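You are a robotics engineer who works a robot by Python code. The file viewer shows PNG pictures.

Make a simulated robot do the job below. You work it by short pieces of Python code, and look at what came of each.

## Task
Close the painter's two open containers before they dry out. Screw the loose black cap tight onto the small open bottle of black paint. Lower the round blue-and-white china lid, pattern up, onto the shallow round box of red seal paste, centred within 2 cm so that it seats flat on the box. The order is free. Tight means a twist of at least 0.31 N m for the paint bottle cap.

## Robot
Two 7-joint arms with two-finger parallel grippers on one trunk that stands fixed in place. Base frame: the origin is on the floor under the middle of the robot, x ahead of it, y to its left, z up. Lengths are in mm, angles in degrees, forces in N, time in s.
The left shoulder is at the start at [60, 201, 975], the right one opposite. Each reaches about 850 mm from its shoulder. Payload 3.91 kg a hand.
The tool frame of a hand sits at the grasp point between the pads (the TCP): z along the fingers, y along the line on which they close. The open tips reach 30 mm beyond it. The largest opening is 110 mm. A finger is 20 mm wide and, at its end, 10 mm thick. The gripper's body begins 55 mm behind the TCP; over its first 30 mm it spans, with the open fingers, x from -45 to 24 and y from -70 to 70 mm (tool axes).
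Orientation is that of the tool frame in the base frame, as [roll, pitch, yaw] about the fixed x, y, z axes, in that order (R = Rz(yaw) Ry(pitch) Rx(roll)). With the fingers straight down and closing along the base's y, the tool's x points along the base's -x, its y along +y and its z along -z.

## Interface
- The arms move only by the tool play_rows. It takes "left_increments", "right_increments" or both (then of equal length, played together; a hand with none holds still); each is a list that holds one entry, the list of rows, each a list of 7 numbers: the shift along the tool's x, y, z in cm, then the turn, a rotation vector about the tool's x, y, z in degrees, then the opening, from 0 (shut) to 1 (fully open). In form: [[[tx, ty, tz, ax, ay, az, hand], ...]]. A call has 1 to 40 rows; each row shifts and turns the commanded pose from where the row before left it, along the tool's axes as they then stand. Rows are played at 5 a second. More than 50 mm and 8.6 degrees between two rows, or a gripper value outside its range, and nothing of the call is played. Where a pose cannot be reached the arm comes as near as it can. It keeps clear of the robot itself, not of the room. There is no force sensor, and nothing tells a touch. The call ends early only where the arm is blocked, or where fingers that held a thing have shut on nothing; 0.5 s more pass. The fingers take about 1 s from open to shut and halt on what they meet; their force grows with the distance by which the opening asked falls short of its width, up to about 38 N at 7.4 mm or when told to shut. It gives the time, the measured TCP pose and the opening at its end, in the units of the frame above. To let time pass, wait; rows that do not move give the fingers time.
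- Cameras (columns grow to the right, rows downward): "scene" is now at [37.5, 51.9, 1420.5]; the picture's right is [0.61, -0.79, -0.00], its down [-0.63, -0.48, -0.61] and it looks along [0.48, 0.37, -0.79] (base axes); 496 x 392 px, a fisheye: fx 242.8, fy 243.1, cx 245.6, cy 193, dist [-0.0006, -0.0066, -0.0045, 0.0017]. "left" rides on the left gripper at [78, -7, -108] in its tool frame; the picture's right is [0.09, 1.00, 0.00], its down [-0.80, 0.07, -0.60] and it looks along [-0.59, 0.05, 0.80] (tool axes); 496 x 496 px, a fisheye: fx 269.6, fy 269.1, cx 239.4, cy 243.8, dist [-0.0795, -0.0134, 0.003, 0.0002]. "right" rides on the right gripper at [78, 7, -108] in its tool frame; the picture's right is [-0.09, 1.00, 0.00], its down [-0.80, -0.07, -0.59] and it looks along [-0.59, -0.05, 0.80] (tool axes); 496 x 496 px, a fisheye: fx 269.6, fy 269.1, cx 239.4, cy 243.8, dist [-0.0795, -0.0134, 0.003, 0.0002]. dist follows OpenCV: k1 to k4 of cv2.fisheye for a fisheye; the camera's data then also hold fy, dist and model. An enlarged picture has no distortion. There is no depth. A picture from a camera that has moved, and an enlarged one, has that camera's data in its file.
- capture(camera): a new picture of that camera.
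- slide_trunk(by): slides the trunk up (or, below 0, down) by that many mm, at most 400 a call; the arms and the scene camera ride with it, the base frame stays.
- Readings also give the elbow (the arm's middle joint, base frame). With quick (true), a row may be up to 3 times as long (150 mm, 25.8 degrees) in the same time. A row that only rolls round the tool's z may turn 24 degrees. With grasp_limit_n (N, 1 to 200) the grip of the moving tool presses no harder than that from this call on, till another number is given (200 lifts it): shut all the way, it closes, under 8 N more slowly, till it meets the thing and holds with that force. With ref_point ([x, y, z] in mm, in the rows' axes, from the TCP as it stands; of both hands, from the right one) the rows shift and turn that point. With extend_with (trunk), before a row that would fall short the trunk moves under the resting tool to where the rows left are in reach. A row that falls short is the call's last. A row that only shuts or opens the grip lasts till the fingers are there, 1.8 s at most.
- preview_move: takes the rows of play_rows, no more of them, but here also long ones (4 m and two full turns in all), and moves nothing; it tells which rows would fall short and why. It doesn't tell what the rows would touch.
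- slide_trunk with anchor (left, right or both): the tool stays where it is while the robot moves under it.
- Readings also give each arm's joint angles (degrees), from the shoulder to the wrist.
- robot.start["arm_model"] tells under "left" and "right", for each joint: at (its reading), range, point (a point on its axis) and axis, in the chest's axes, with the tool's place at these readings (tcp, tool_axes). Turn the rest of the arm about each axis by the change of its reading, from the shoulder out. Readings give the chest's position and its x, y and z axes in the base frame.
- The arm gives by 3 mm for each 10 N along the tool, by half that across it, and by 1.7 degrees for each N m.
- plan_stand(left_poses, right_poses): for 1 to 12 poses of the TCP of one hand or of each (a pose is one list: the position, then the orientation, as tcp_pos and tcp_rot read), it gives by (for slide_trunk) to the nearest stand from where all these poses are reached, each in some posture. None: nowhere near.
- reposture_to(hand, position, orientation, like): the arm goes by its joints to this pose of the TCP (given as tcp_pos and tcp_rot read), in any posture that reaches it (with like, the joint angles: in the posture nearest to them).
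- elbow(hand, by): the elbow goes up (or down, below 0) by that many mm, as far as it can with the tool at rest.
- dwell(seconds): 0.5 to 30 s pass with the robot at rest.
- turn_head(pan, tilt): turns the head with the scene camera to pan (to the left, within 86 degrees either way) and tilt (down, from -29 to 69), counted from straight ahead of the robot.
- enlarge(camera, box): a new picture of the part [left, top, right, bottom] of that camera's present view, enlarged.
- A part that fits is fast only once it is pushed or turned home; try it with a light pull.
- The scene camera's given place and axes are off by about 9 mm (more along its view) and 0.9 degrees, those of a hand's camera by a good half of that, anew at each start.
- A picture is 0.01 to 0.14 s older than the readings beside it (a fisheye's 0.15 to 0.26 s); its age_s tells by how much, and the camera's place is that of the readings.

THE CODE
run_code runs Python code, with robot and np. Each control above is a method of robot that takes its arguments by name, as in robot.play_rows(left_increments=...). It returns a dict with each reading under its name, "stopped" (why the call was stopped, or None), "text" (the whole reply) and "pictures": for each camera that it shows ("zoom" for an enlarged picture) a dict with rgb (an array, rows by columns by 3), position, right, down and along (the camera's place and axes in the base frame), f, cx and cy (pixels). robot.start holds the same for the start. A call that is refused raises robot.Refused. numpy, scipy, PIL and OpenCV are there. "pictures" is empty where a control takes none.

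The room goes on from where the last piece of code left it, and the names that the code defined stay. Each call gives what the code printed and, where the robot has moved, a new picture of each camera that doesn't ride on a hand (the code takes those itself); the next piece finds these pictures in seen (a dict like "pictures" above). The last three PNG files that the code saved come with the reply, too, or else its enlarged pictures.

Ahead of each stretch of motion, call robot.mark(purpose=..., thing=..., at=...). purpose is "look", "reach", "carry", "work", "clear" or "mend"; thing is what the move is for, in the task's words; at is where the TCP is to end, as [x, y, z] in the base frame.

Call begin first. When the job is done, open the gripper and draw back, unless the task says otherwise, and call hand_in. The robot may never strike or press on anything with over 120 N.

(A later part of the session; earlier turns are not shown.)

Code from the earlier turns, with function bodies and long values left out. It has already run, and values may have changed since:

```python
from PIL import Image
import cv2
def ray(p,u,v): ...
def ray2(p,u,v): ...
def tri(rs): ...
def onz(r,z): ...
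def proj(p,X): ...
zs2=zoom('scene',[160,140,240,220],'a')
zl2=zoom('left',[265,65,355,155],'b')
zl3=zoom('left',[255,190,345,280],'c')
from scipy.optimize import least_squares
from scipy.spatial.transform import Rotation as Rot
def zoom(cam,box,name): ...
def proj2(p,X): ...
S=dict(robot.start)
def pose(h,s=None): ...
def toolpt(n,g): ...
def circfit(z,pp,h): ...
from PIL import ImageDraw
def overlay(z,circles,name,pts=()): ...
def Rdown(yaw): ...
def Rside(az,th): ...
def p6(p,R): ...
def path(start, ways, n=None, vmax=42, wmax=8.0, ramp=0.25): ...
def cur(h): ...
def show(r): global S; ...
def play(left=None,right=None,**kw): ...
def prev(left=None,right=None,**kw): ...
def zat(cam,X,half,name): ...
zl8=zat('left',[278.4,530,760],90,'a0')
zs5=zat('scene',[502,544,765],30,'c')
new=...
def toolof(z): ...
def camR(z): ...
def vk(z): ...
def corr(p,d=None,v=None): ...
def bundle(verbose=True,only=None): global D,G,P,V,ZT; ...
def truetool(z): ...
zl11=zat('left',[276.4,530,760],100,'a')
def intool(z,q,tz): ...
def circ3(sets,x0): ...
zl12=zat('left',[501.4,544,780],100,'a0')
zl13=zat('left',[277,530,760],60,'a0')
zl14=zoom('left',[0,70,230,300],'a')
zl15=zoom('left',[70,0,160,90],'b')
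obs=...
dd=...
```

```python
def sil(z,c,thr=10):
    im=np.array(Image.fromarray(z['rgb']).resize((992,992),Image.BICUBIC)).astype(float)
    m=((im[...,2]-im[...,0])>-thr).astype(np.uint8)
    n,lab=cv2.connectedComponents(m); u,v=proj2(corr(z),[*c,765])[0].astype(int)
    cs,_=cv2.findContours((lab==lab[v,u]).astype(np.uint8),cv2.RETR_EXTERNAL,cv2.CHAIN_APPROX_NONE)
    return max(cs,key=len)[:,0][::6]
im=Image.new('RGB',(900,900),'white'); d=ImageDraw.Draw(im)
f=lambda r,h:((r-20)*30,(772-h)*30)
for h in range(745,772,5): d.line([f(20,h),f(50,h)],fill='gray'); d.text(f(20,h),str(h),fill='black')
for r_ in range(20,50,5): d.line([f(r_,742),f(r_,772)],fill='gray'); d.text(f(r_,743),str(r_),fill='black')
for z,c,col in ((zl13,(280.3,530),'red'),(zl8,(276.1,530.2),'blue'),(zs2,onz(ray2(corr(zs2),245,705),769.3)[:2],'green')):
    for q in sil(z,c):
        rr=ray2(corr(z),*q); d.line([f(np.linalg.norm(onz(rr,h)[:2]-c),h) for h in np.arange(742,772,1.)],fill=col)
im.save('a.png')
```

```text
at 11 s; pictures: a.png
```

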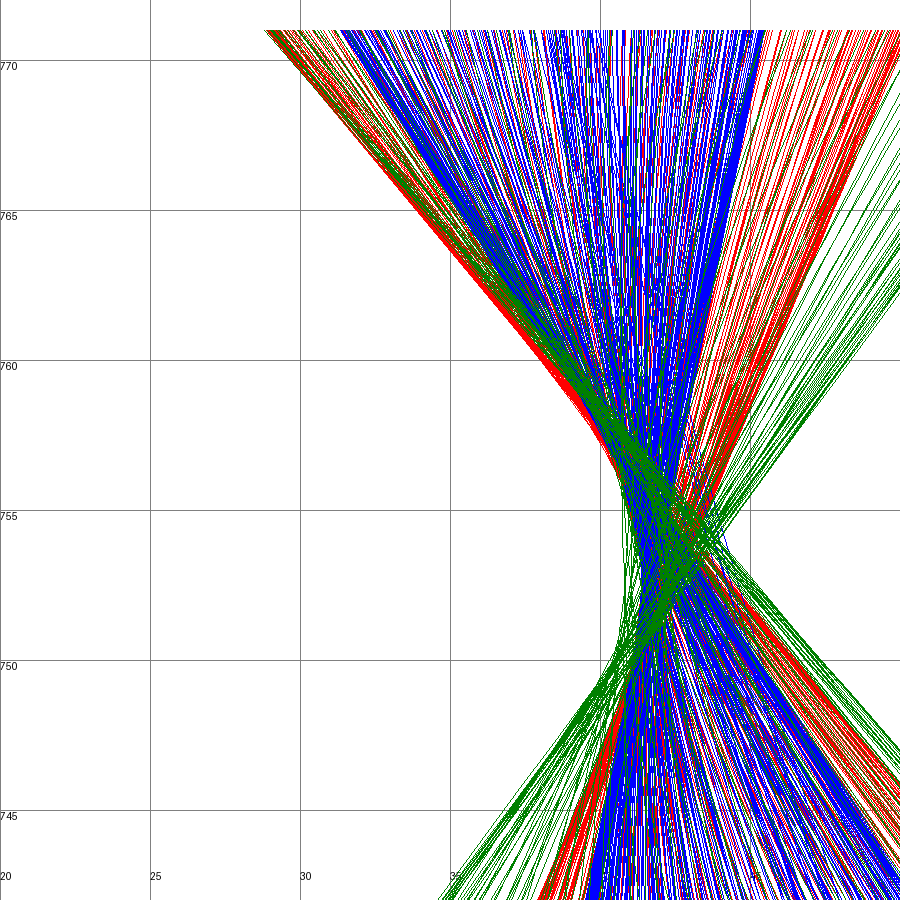

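```python
robot.mark(purpose='mend',thing='blue-and-white china lid',at=[280.3,530,779.5])
p,R=truetool(zl13); print(p,pose('left')[0])
st=((p+pose('left')[0])/2,pose('left')[1],.35)
rows=path(st,[([300,531,838],Rdown(73.5),.9),([280.3,530,800],Rdown(73.5),.9)],vmax=25)
print(len(rows))
r=play(left=rows)
zl17=zat('left',[280.3,530,760],100,'a0')
overlay(zl17,[((280.3,530,751),83),((280.3,530,762.2),69.8)],'a',[[280.3,530,769.3]])
print(toolof(zl17)[0])
```

```text
[400.9 535.7 849.1] [401.2 536.  849.5]
8
stopped None t 13.4 chest [2.3, 1.5, 974.8]
left [281.3, 529.7, 800.2] [-180.0, 0.0, -106.6] 99.2 [34.3, 20.9, -23.8, 105.2, -4.5, 38.8, 21.0] [158.0, 374.7, 1249.3]
right [444.6, 2.9, 1027.3] [-179.9, -0.1, 179.9] 110.0 [-29.2, 33.2, 10.7, 78.2, -21.5, 82.7, 44.2] [219.8, -213.5, 1272.5]
[280.6 529.9 800.3]
at 13 s; pictures: scene, a0.png, a.png
```

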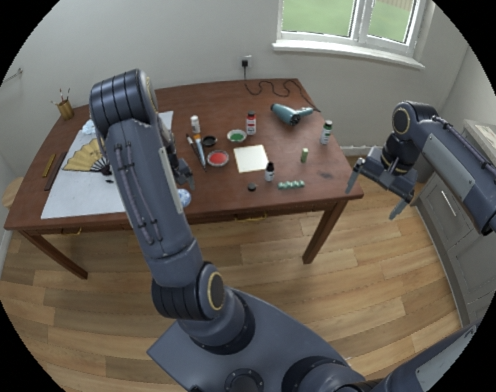

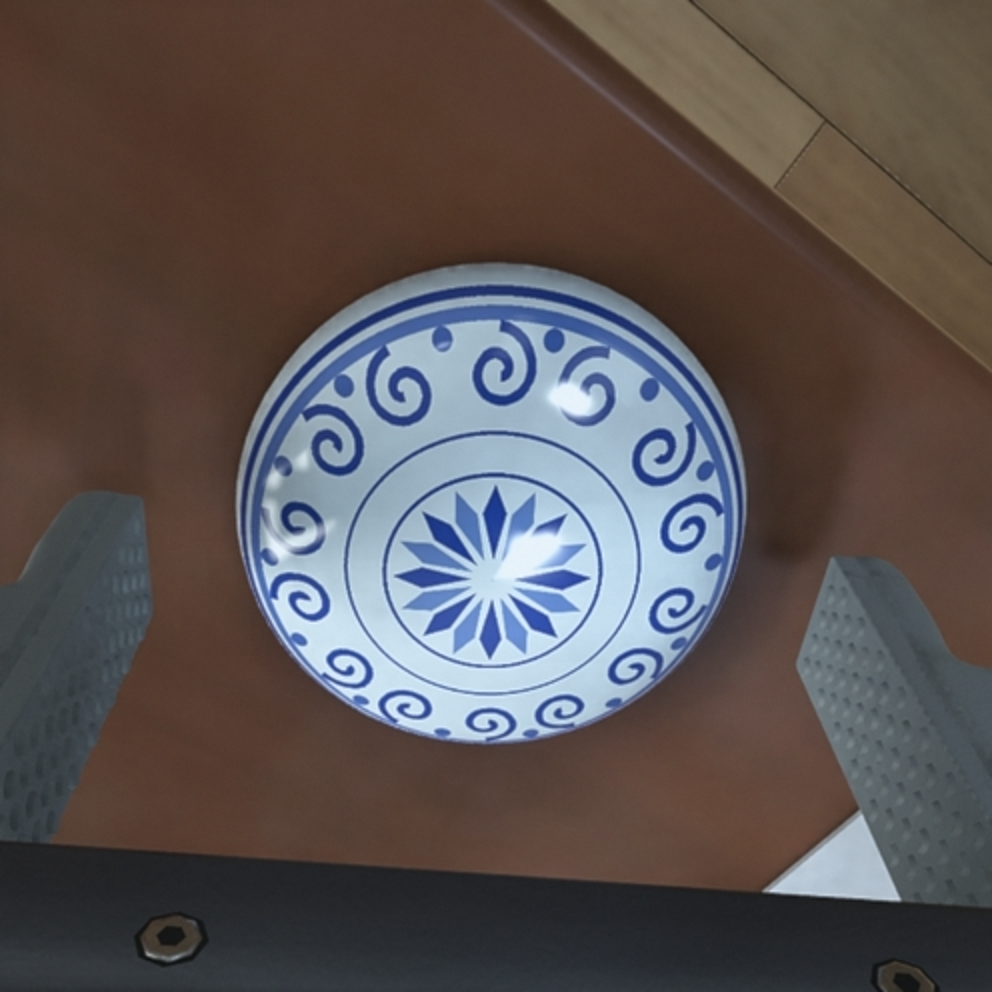

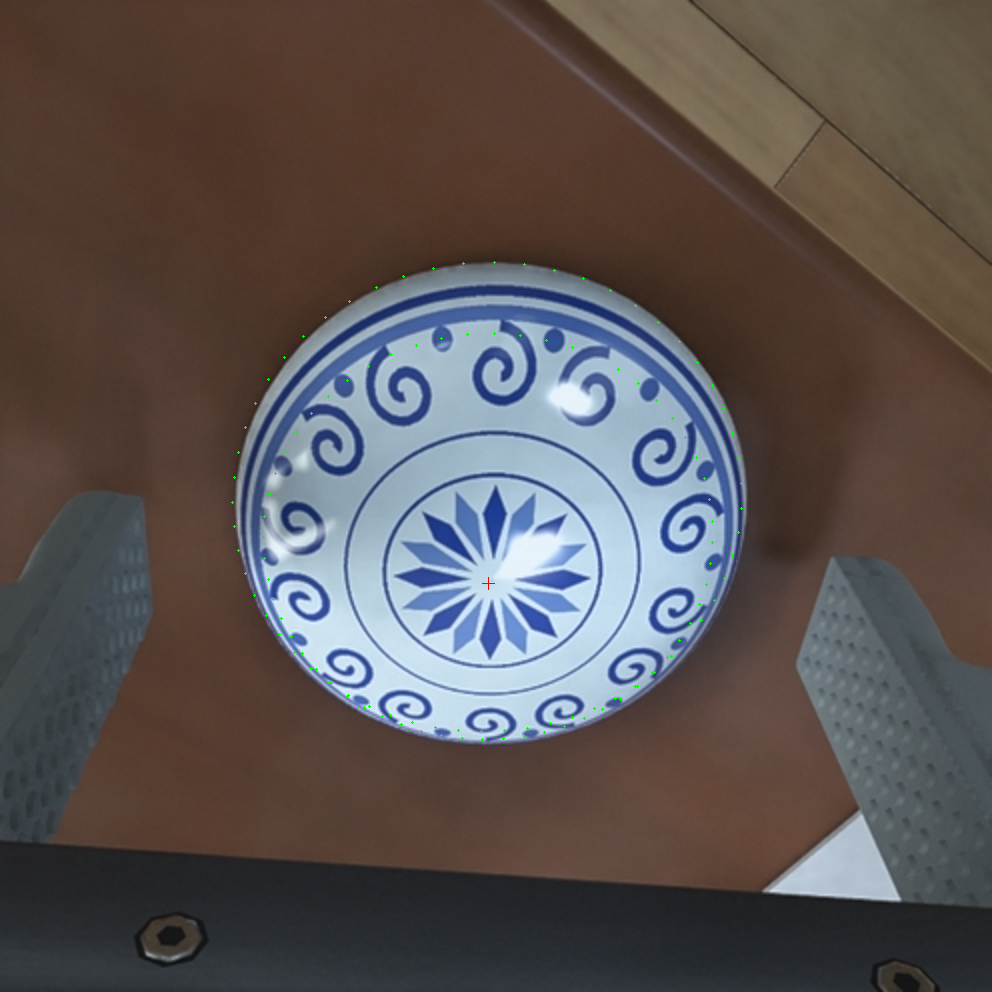

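```python
def circ_tool(z,pp,dia,z0):
    def res(x): return [np.linalg.norm(intool(z,q,x[2])[:2]-x[:2])-dia/2 for q in pp]
    s=least_squares(res,[0,0,z0]); return s.x,np.abs(s.fun).max()
c,e=circ_tool(zl17,[(443,338),(554,340),(650,389),(706,469),(712,562),(678,643),(614,703),(530,734),(443,733),(361,700),(298,639),(344,385)],69.8,38)
print(c,e)
print('first grasp',circ_tool(zl11,[(554,312),(657,372),(713,462),(427,304),(312,351),(239,435),(219,533),(315,692),(501,734),(673,646)],69.8,20))
dz=800.25-778.8
fr=[.25,.35,.22,.12,.06]
rows=[[c[0]/10*f,c[1]/10*f,dz/10*f,0,0,0,.9 if i<2 else .85] for i,f in enumerate(fr)]+[[0,0,0,0,0,0,.85],[0,0,0,0,0,0,0]]
r=play(left=rows,grasp_limit_n=14)
zl18=zat('left',[280.3,530,760],100,'a')
print(toolof(zl18)[0])
zs10=zat('scene',[300,520,770],22,'b')
```

```text
[-0.   1.  38.8] 0.18142680265863476
first grasp (array([-1.8,  0. , 20.8]), np.float64(0.1415584532882761))
stopped None t 16.0 chest [2.3, 1.3, 974.8]
left [280.3, 529.6, 779.4] [-180.0, -0.1, -106.8] 81.6 [35.9, 23.7, -23.2, 105.3, -3.3, 35.9, 19.7] [172.3, 380.3, 1239.6]
right [444.5, 2.8, 1027.3] [-179.9, -0.1, 179.9] 110.0 [-29.2, 33.2, 10.7, 78.2, -21.5, 82.8, 44.2] [223.3, -213.8, 1272.7]
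[279.6 531.9 779.8]
at 16 s; pictures: scene, a.png, b.png
```

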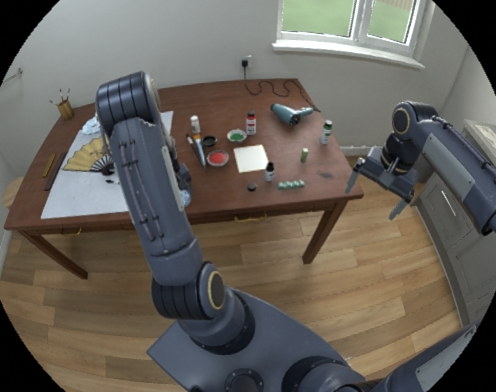

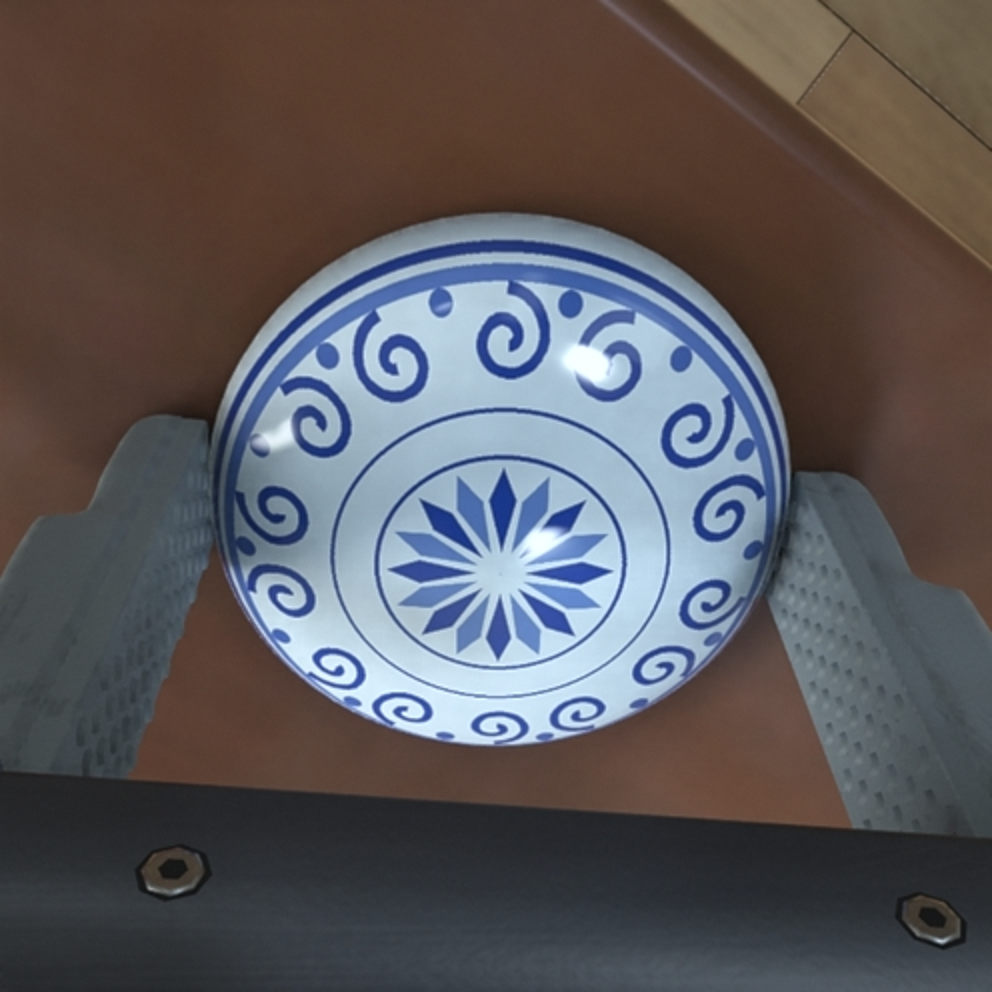

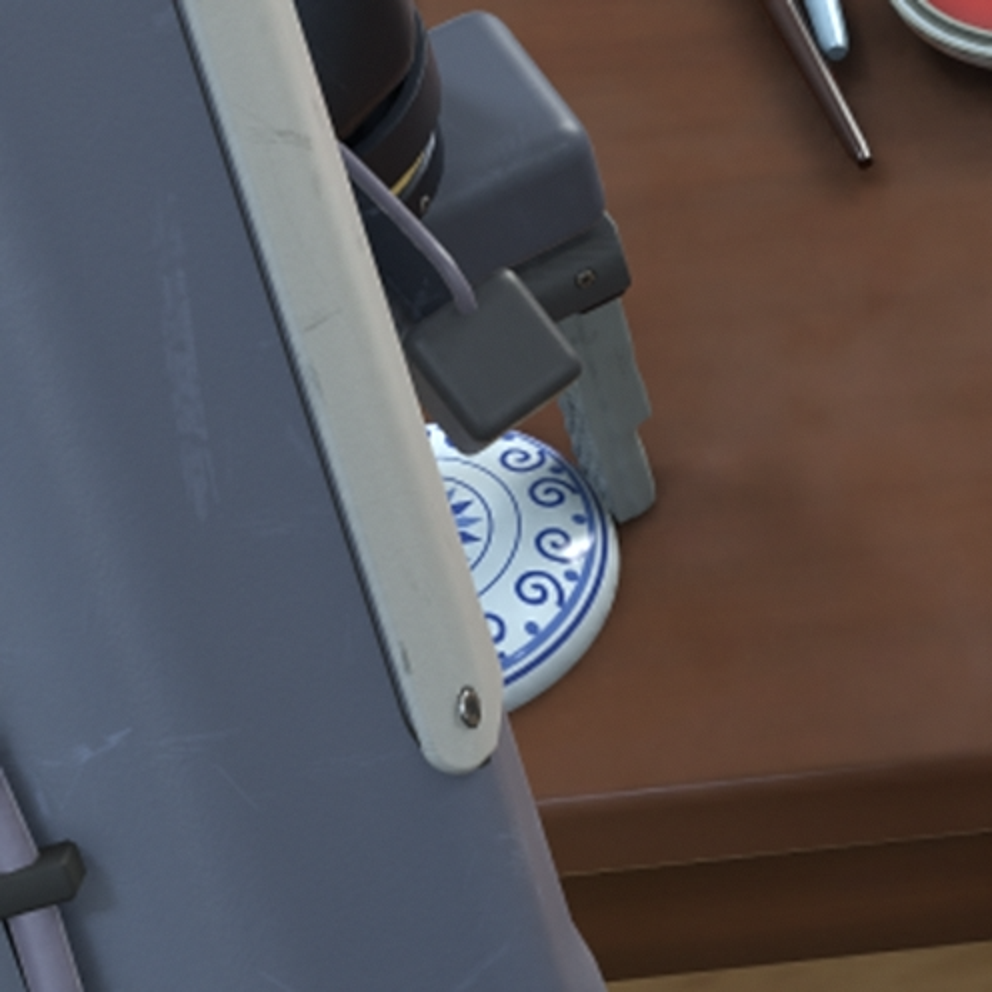

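```python
d18=[(441,302),(570,304),(681,358),(745,448),(753,550),(712,639),(641,705),(545,737),(445,736),(352,702),(281,636),(245,547),(327,356)]
print(circ_tool(zl18,d18,69.8,18))
```

```text
(array([ 0.1, -0. , 18.4]), np.float64(0.36123484913137105))
at 16 s; pictures: none, as the robot has not moved
```

```python
robot.mark(purpose='carry',thing='blue-and-white china lid',at=[501,544,800])
r=play(left=[[0,0,-v,0,0,0,0] for v in (.1,.2,.3,.3)])
def track(za,zb,pp):
    ga,gb=[cv2.cvtColor(np.array(Image.fromarray(z['rgb']).resize((992,992),Image.BICUBIC)),cv2.COLOR_RGB2GRAY) for z in (za,zb)]
    p0=np.array(pp,np.float32)
    p1=(((p0+.5)/2-.5-[za['cx'],za['cy']])/za['f']*zb['f']+[zb['cx'],zb['cy']]+.5)*2-.5
    p1,st,_=cv2.calcOpticalFlowPyrLK(ga,gb,p0,p1.astype(np.float32),winSize=(31,31),maxLevel=2,flags=cv2.OPTFLOW_USE_INITIAL_FLOW)
    return p1
zl19=zat('left',[280.3,530,769],100,'a')
print(toolof(zl19)[0],circ_tool(zl19,track(zl18,zl19,d18),69.8,18))
```

```text
stopped None t 17.3 chest [2.3, 1.6, 974.8]
left [279.6, 529.2, 787.7] [-180.0, -0.1, -106.8] 81.6 [35.3, 22.5, -23.5, 105.4, -3.7, 37.1, 20.1] [167.6, 379.4, 1242.7]
right [444.6, 2.9, 1027.3] [-179.9, -0.1, 179.9] 110.0 [-29.2, 33.2, 10.7, 78.2, -21.5, 82.8, 44.2] [221.6, -214.3, 1269.9]
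[278.  530.7 787.2] (array([ 0.1,  0. , 18.5]), np.float64(0.3527645279711109))
at 17 s; pictures: scene, a.png
```

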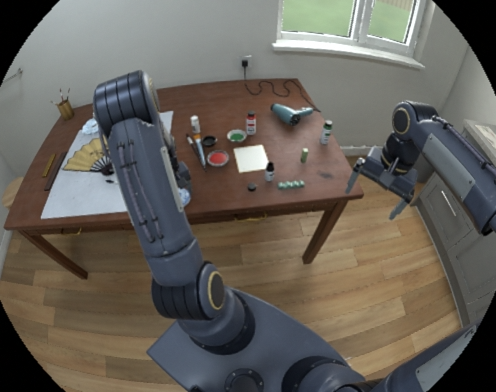

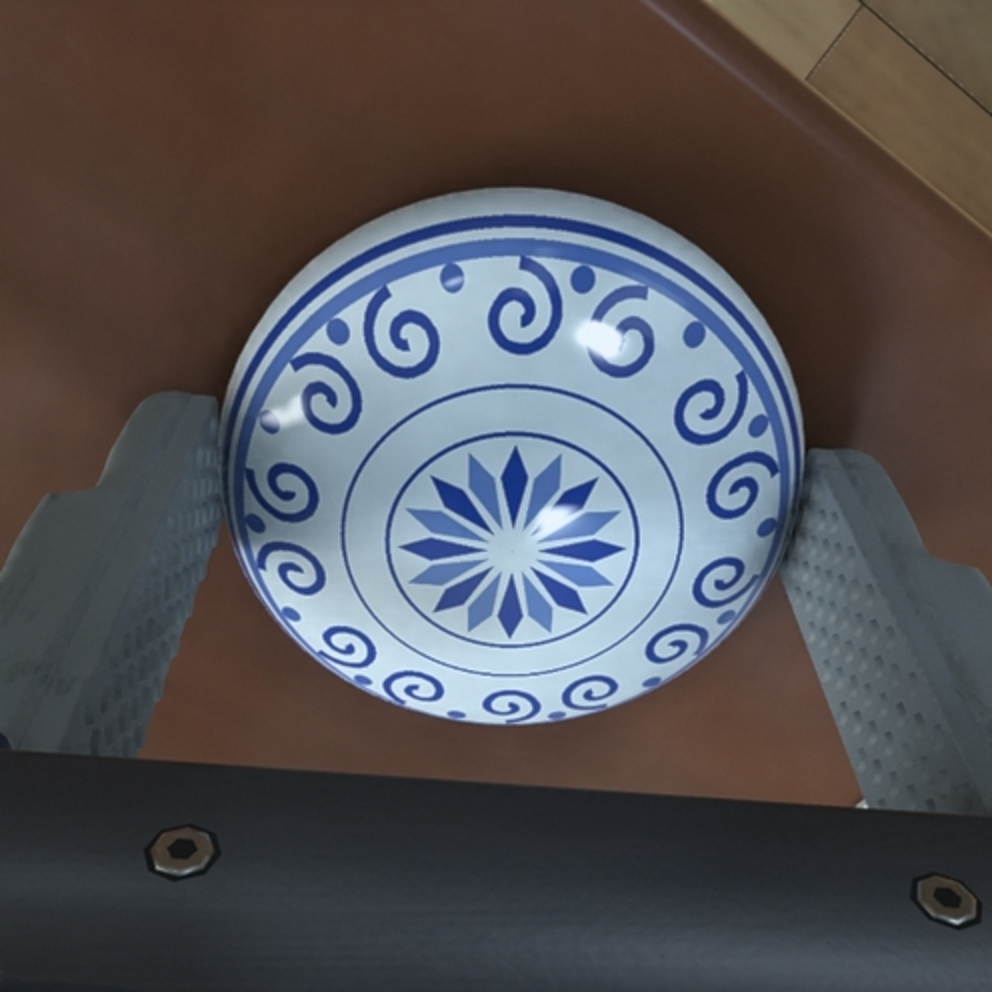

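```python
b1=circ3([(zl3,[(207,550),(440,366),(632,510),(395,711)]),(zs5,[(367,505),(520,392),(657,487),(505,589)])],[502,544,772,70])[0]
b2=circ3([(zl3,[(169,560),(440,319),(665,505),(390,729)]),(zs5,[(345,510),(520,380),(679,490),(505,620)]),(zl14,[(601,775),(665,724),(757,805),(695,857)])],[502,544,772,82])[0]
print(b1,b2)
BOX=(b1[:2]+b2[:2])/2
st=(np.array([279.4,530,787.6]),pose('left')[1],0)
rows=path(st,[([340,534,803],Rdown(78),0),([410,538,815],Rdown(83),0),([*BOX,812],Rdown(90),0)],vmax=22,ramp=.35)
print(len(rows))
r=play(left=rows)
zl20=zat('left',[*BOX,785],100,'a0')
print(toolof(zl20)[0],circ_tool(zl20,track(zl18,zl20,d18),69.8,18))
B=[((*BOX,769.5),83.5)]
overlay(zl20,B,'a',[P[k] for k in ('pc1','pc4','brush','spot')])
zs9=zat('scene',[*BOX,785],22,'b')
zr6=zoom('right',[440,150,490,200],'c')
```

```text
[501.3 544.2 771.7  70.7] [501.  544.2 768.9  83.3]
16
stopped None t 21.1 chest [2.4, 1.2, 976.3]
left [502.0, 546.5, 810.4] [179.8, 0.2, -89.6] 81.6 [22.6, 46.2, -24.6, 61.4, 1.8, 62.3, 51.5] [284.7, 369.0, 1162.4]
right [444.6, 2.9, 1027.3] [-179.9, -0.1, 179.9] 110.0 [-29.2, 33.1, 10.8, 78.3, -21.5, 82.7, 44.2] [222.5, -214.1, 1269.9]
[500.4 545.6 811.7] (array([ 0.2,  0.1, 18. ]), np.float64(1.5838108629586074))
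at 21 s; pictures: scene, a.png, b.png, c.png
```

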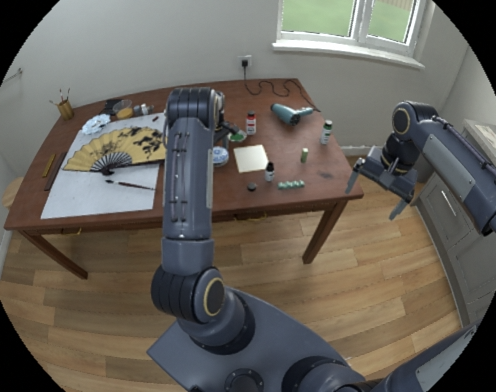

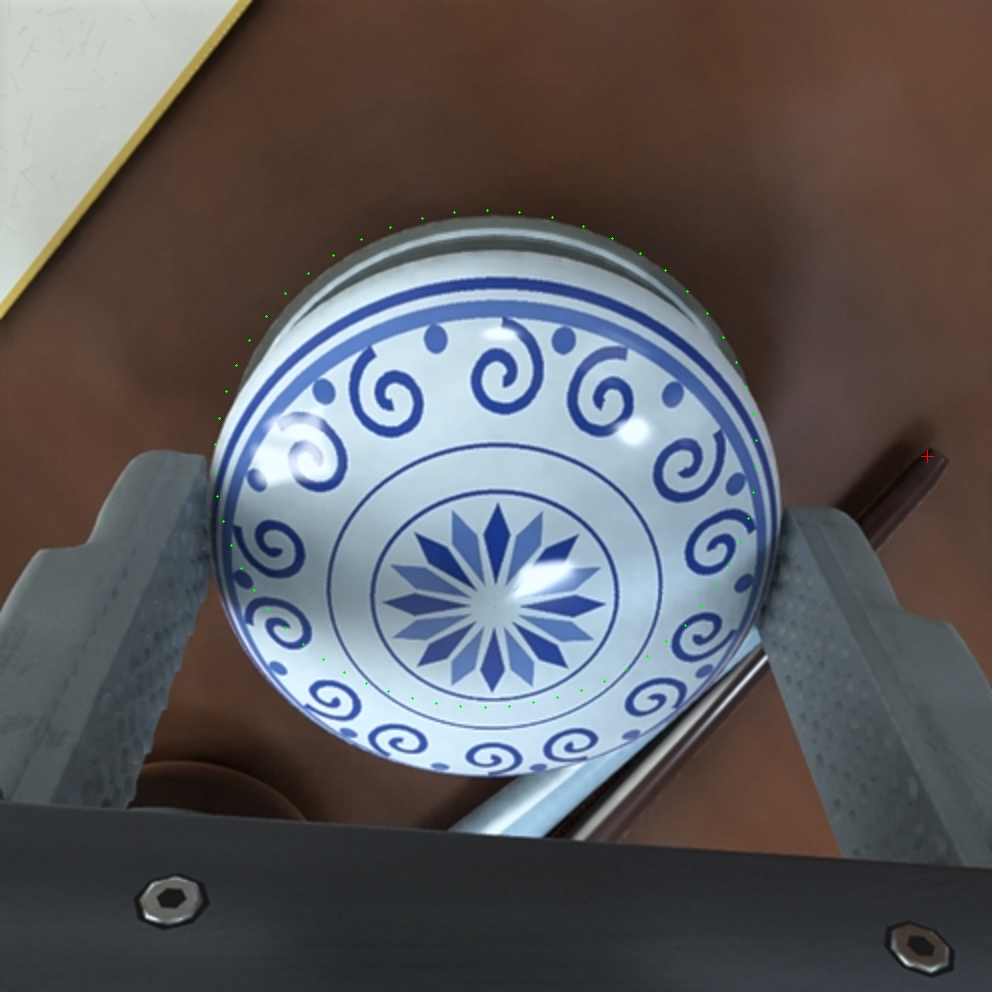

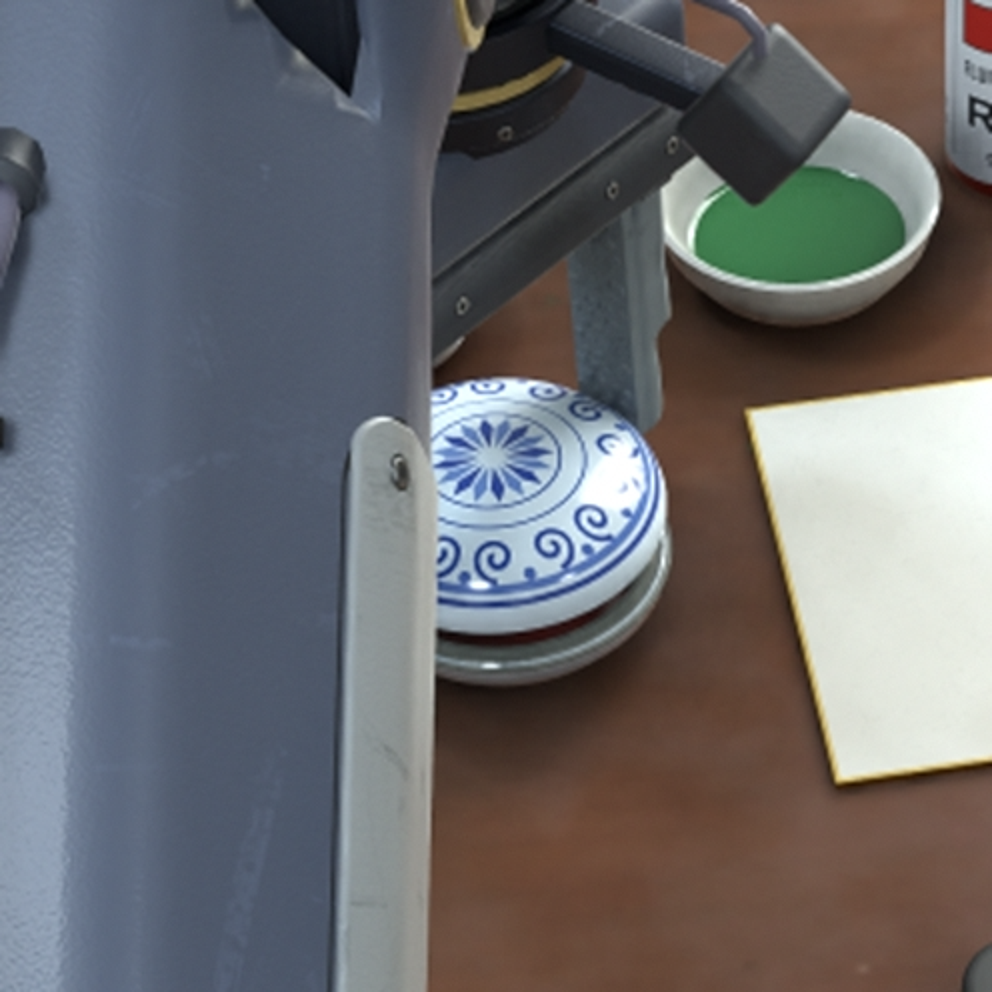

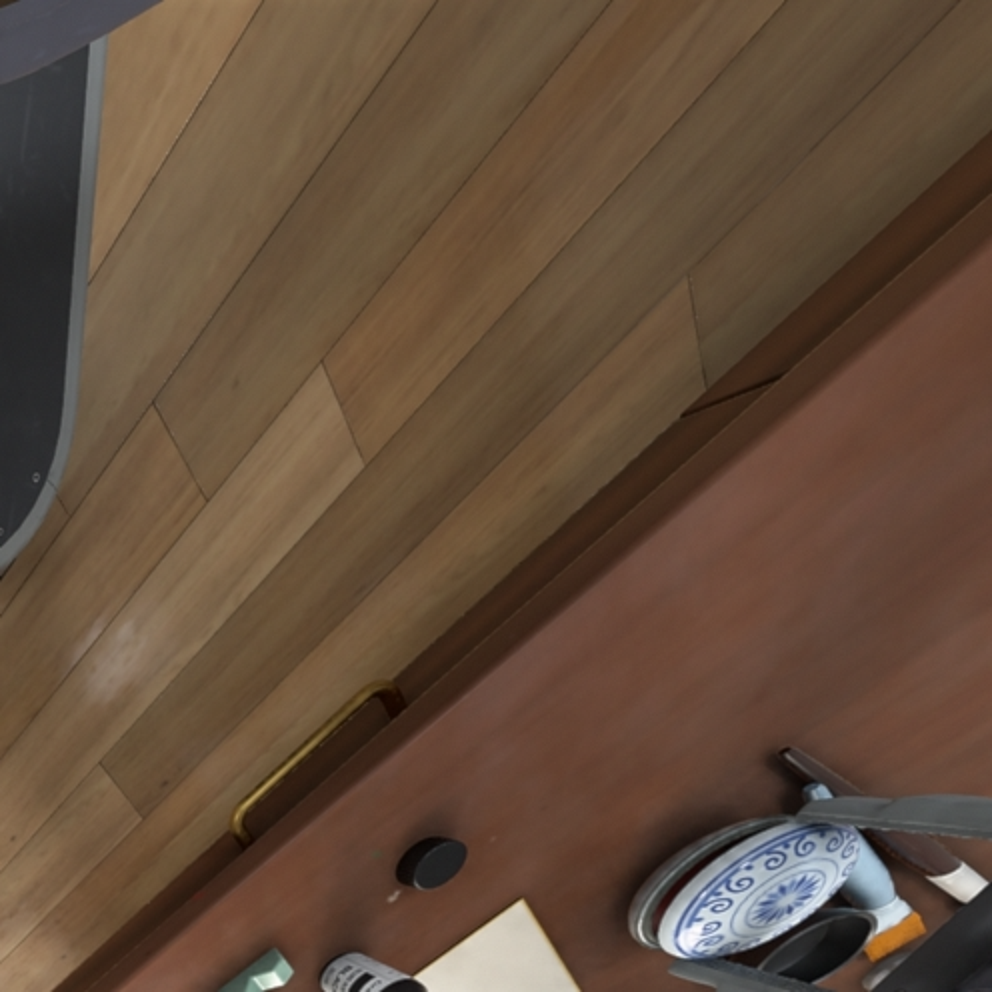

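```python
print(tri([ray2(corr(zs9),491,458),ray2(corr(zr6),787,898)]), onz(ray2(corr(zs9),491,458),811-11.4))
print(proj2(corr(zs9),[P['pc1'],P['pc4']]),proj2(corr(zr6),[P['pc1'],P['captop']]))
e=[(500,216),(400,233),(330,268),(270,330),(600,238),(680,288),(735,365)]
for tz in (41,42,43,44):
    X=np.array([intool(zl20,q,tz)[:2] for q in e]); s=least_squares(lambda c:np.linalg.norm(X-c,axis=1)-41.6,[0,0]); print(tz,s.x,s.fun)
print(circ_tool(zl20,[(435,338),(563,340),(673,394),(737,483),(744,582),(704,670),(632,735),(538,767),(440,766),(277,667),(242,579),(324,391)],69.8,18))
print('brush',onz(ray2(corr(zl20),940,456),755.3)-P['brush'])
```

```text
(array([501.6, 545.9, 798.3]), [np.float64(0.5811969610569231), np.float64(0.581196961056966)]) [501.3 545.4 799.6]
[[835.4 785.1]
 [745.  410.9]] [[524.2 896.8]
 [442.  863.8]]
41 [ 0.9 -0.3] [ 0.4  0.1  0.  -0.5  0.1 -0.  -0.4]
42 [ 0.7 -0.3] [ 0.3  0.1  0.  -0.4  0.1 -0.  -0.4]
43 [ 0.6 -0.2] [ 0.3  0.   0.  -0.3  0.  -0.  -0.3]
44 [ 0.4 -0.1] [ 0.2  0.   0.1 -0.3 -0.  -0.  -0.2]
(array([ 0.2, -0. , 18.6]), np.float64(0.187119683378711))
brush [-2.  -0.3 -0. ]
at 21 s; pictures: none, as the robot has not moved
```

```python
r=play(left=[[.08*f,0,1.05*f,0,0,0,0] for f in (.3,.35,.23,.12)])
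zl21=zat('left',[*BOX,775],100,'a')
print(toolof(zl21)[0])
zs11=zat('scene',[*BOX,780],22,'b')
```

```text
stopped None t 22.1 chest [2.5, 1.2, 976.3]
left [501.6, 545.7, 801.7] [179.8, 0.2, -89.6] 81.6 [22.8, 47.0, -24.5, 61.7, 2.0, 61.1, 51.5] [287.7, 370.1, 1161.8]
right [444.7, 3.0, 1027.2] [-179.9, -0.1, 179.9] 110.0 [-29.2, 33.1, 10.8, 78.3, -21.5, 82.7, 44.2] [222.5, -214.1, 1269.9]
[500.5 545.9 801.5]
at 22 s; pictures: scene, a.png, b.png
```

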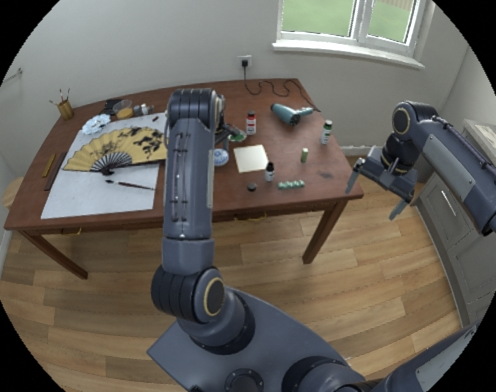

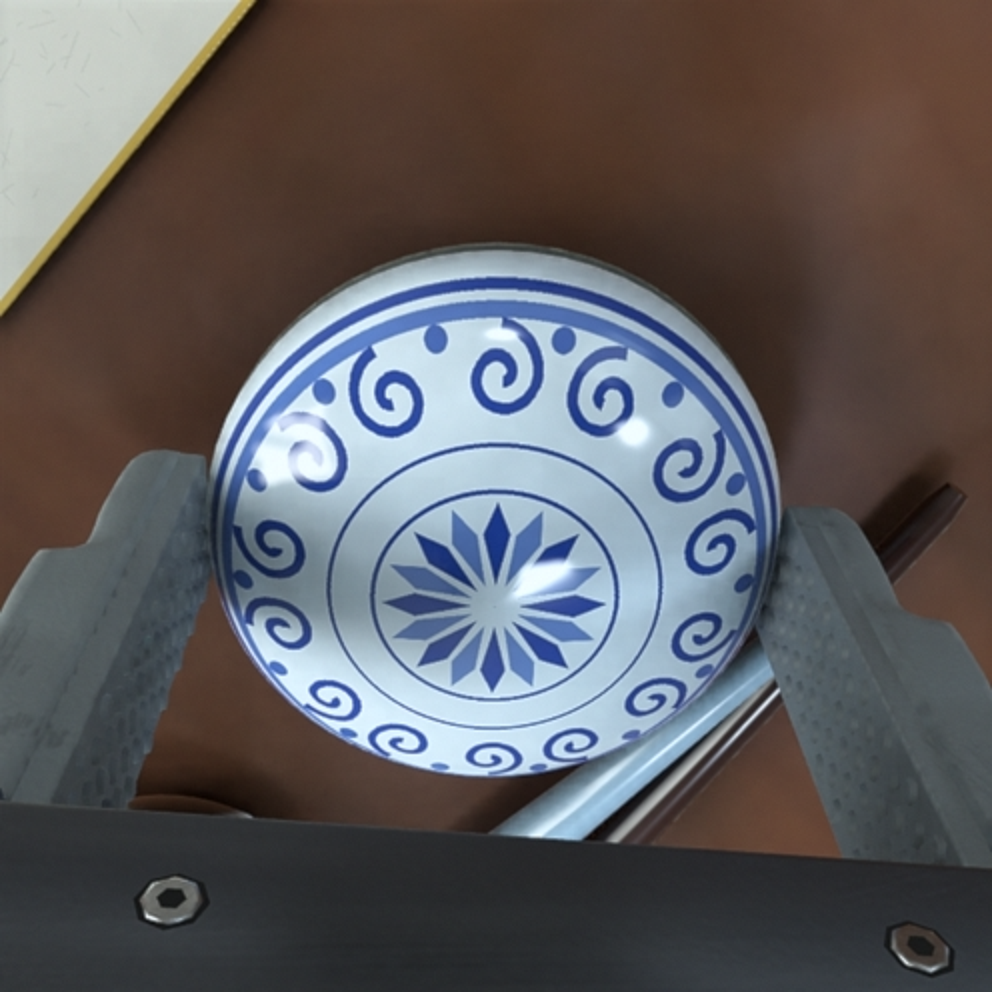

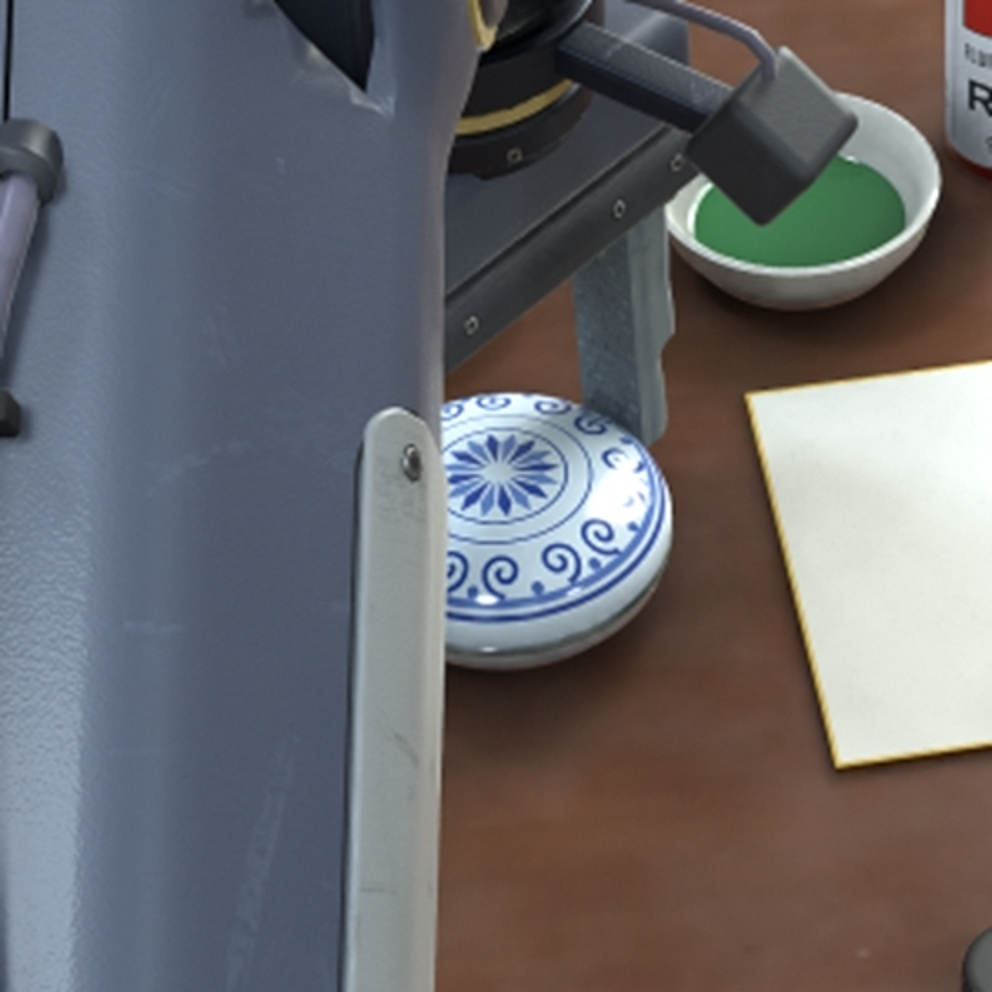

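```python
AM=robot.start['arm_model']
def fk(h,q,full=False):
    m=AM[h]; T=np.eye(4); pts_=[]
    for i in range(7):
        a=np.array(m['axis'][i]); p=np.array(m['point'][i]); pts_.append(T[:3,:3]@p+T[:3,3])
        R=Rot.from_rotvec(a/np.linalg.norm(a)*np.radians(q[i]-m['at'][i])).as_matrix()
        M=np.eye(4); M[:3,:3]=R; M[:3,3]=p-R@p; T=T@M
    C=np.array(S['chest axes']).T; c=np.array(S['chest position'])
    out=(C@(T[:3,:3]@m['tcp']+T[:3,3])+c, C@T[:3,:3]@np.array(m['tool_axes']).T)
    return out+(np.array(pts_)@C.T+c,) if full else out
def ik(h,p,R,q0):
    q0=np.array(q0,float); rg=np.array(AM[h]['range'])
    def res(q):
        pp,RR=fk(h,q); return np.r_[pp-p,Rot.from_matrix(RR@R.T).as_rotvec(degrees=True)*5,(q-q0)*.03]
    s=least_squares(res,np.clip(q0,rg[:,0]+1,rg[:,1]-1),bounds=rg.T); return s.x,np.abs(s.fun[:6]).max()
BOT=np.array([546.3,338.6,785.])
for az in (46,55,65):
  for th in (25,):
    RB=Rside(az,th); q,e=ik('right',BOT-15*RB[:,2],RB,S['right_joint angles']); print(az,th,q,e,fk('right',q,True)[2][[3,5]].round().tolist())
q,e=ik('left',[546,338.6,845],Rdown(172),S['left_joint angles']); print(q,e,fk('left',q,True)[2][[3,5]].round().tolist())
RB=Rside(50,25)
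st=(np.array([501.2,545.5,800.3]),pose('left')[1],.9)
L=path(st,[([501,543,838],Rdown(93),.9),([484,420,850],Rdown(145),.6),([472,360,808],Rdown(172),.5)])
Rr=path(cur('right'),[([450,150,890],RB,.6)],n=len(L))
print(len(L)); prev(left=L,right=Rr)
```

```text
46 25 [-58.8  85.4 -24.6  69.1  -1.9 -21.5  15.4] 0.03633436088895528 [[236.0, 60.0, 1101.0], [408.0, 195.0, 878.0]]
55 25 [-46.2  82.   -9.1  68.5 -20.2 -21.5   9.5] 0.031040015495015456 [[293.0, 10.0, 1103.0], [432.0, 175.0, 878.0]]
65 25 [-30.8  82.5  11.2  65.4 -47.9 -14.7   9.1] 0.022551644660735823 [[349.0, -55.0, 1076.0], [462.0, 158.0, 878.0]]
[-15.4  49.  -48.6  76.9  18.1  59.6 144.5] 0.016744132093314514 [[307.0, 214.0, 1208.0], [546.0, 339.0, 1050.0]]
15
every row is in reach
at 22 s; pictures: scene
```

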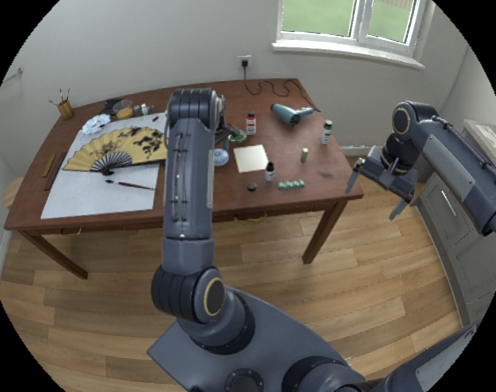

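```python
robot.mark(purpose='clear',thing='blue-and-white china lid',at=[501,545,800.5])
r=play(left=[[0,0,.1,0,0,0,0],[0,0,0,0,0,0,.9]])
robot.mark(purpose='reach',thing='loose black cap',at=[472,360,783])
RB=Rside(52,25)
st=(np.array([501.2,545.5,800.4]),pose('left')[1],.9)
L=path(st,[([501,544,838],Rdown(93),.9),([484,420,850],Rdown(150),.6),([472,360,808],Rdown(180),.5)])
Rr=path(cur('right'),[([450,150,890],RB,.6)],n=len(L))
r=play(left=L,right=Rr)
zl22=zat('left',P['captop'],70,'a0')
overlay(zl22,[(P['captop'],29.3)],'a',[P[k] for k in ('green','spot')])
print(toolof(zl22)[0])
zs12=zat('scene',[*BOX,775],22,'b')
zr7=zat('right',[510,400,780],70,'c')
```

```text
stopped None t 23.0 chest [2.4, 1.1, 976.3]
left [502.2, 544.2, 799.8] [179.7, 0.1, -89.6] 98.9 [22.9, 47.2, -24.5, 61.6, 2.1, 61.1, 51.5] [286.6, 370.0, 1158.3]
right [444.6, 2.9, 1027.3] [-179.9, -0.1, 179.9] 110.0 [-29.2, 33.1, 10.8, 78.3, -21.5, 82.7, 44.2] [222.5, -214.1, 1269.9]
stopped None t 27.4 chest [2.0, 1.1, 976.2]
left [472.1, 359.5, 807.7] [-179.9, -0.1, -0.3] 56.6 [-13.6, 41.8, -46.6, 94.8, 14.5, 46.0, 147.9] [279.5, 238.9, 1231.7]
right [449.7, 150.3, 890.6] [-180.0, 64.9, -127.7] 66.8 [-72.3, 59.9, -46.5, 116.9, -32.0, -48.0, 38.8] [149.4, 2.5, 1230.6]
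[471.7 358.5 807.8]
at 27 s; pictures: scene, a.png, b.png, c.png
```

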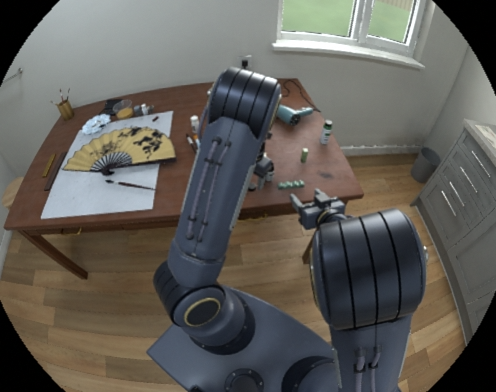

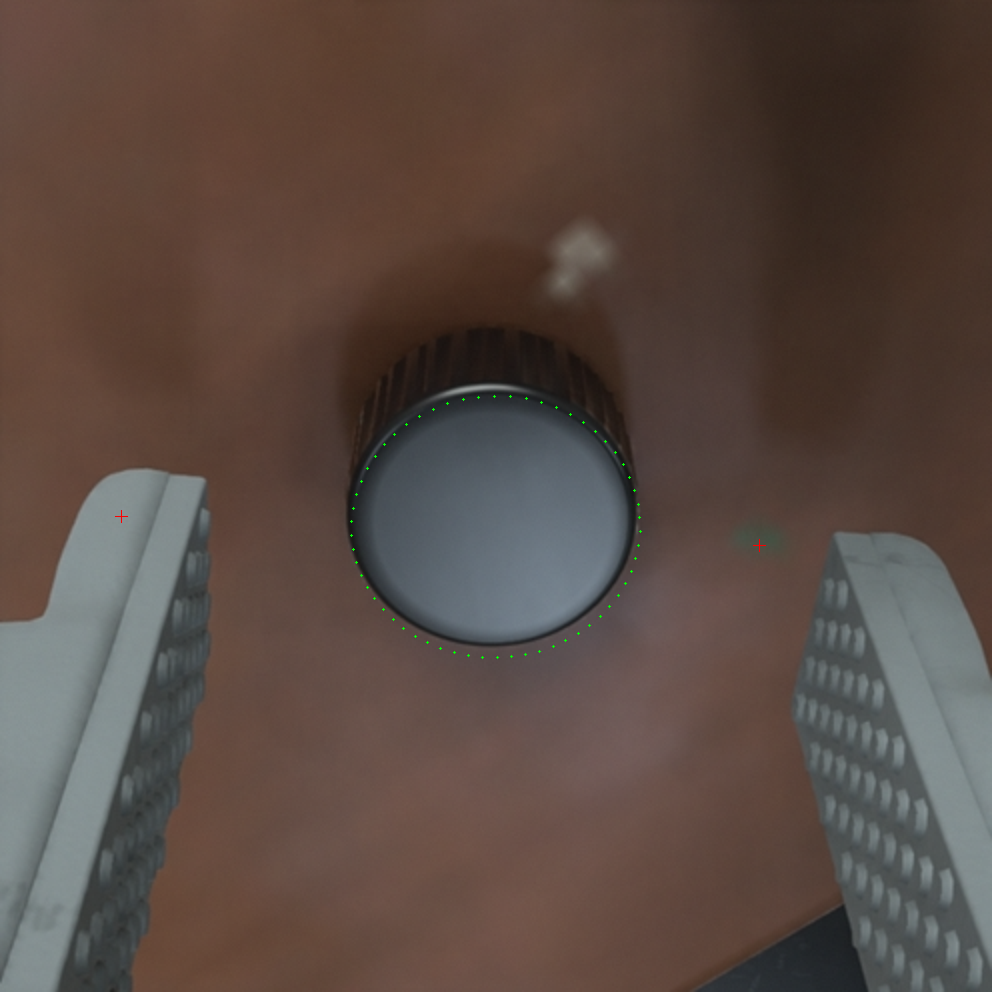

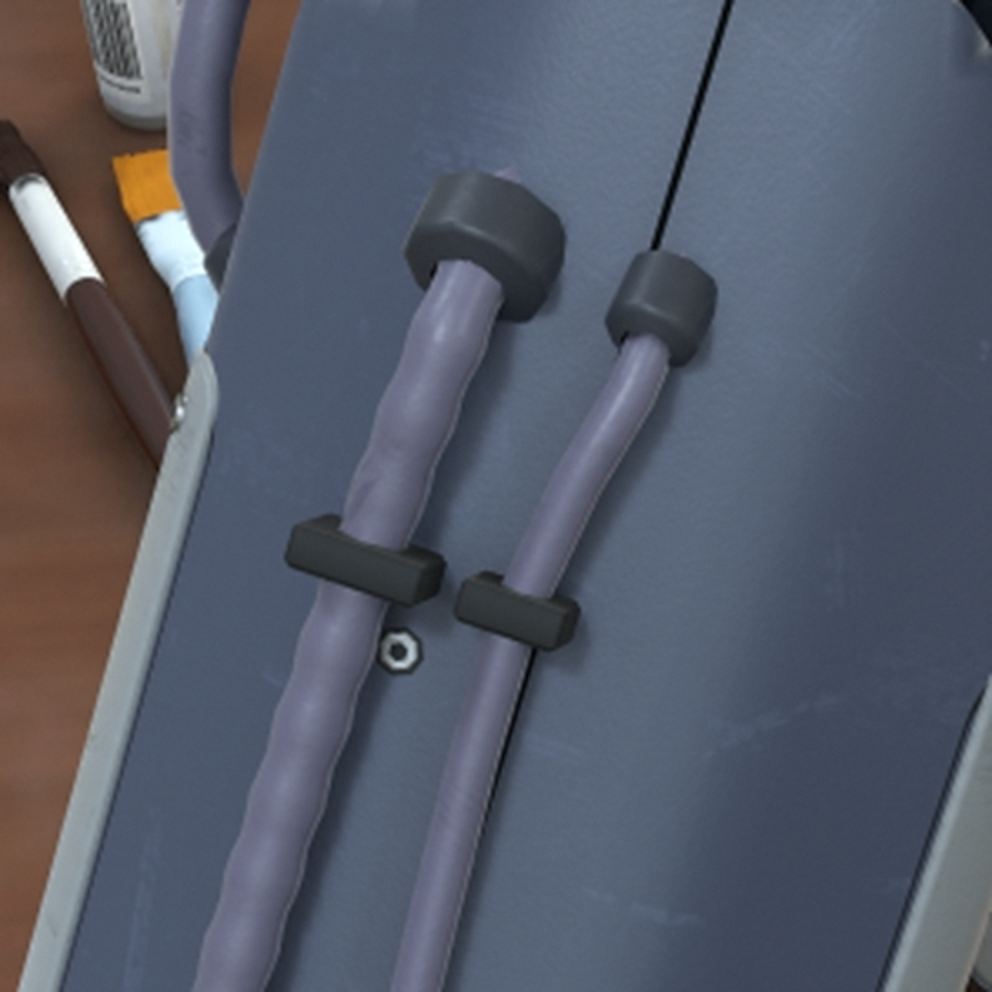

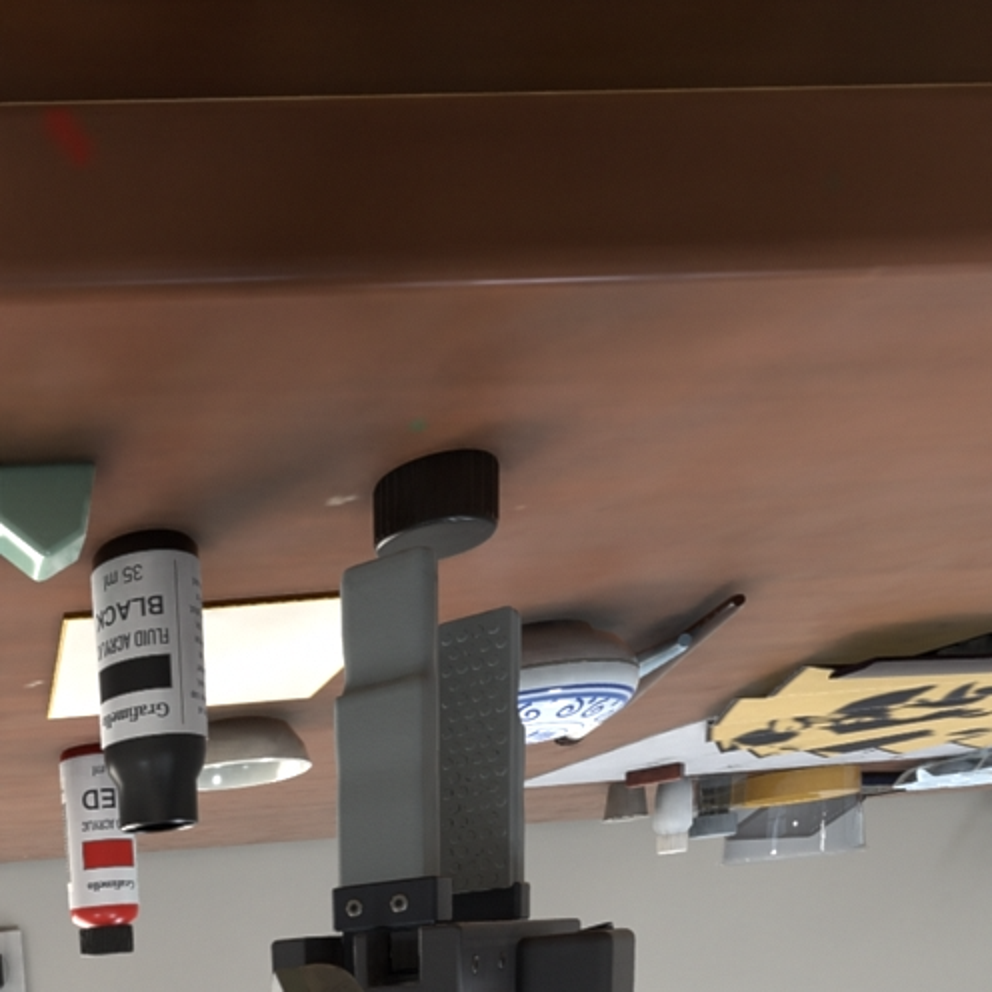

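```python
zl23=zat('left',P['mouth'],60,'a')
zr8=zat('right',[546,338.6,790],32,'b')
zr9=zat('right',[478,400,775],32,'c')
print(proj2(corr(zl23),P['mouth']),proj2(corr(zr8),P['mouth']))
```

```text
[[358.6 677.5]] [[477.9 925.1]]
at 27 s; pictures: a.png, b.png, c.png
```

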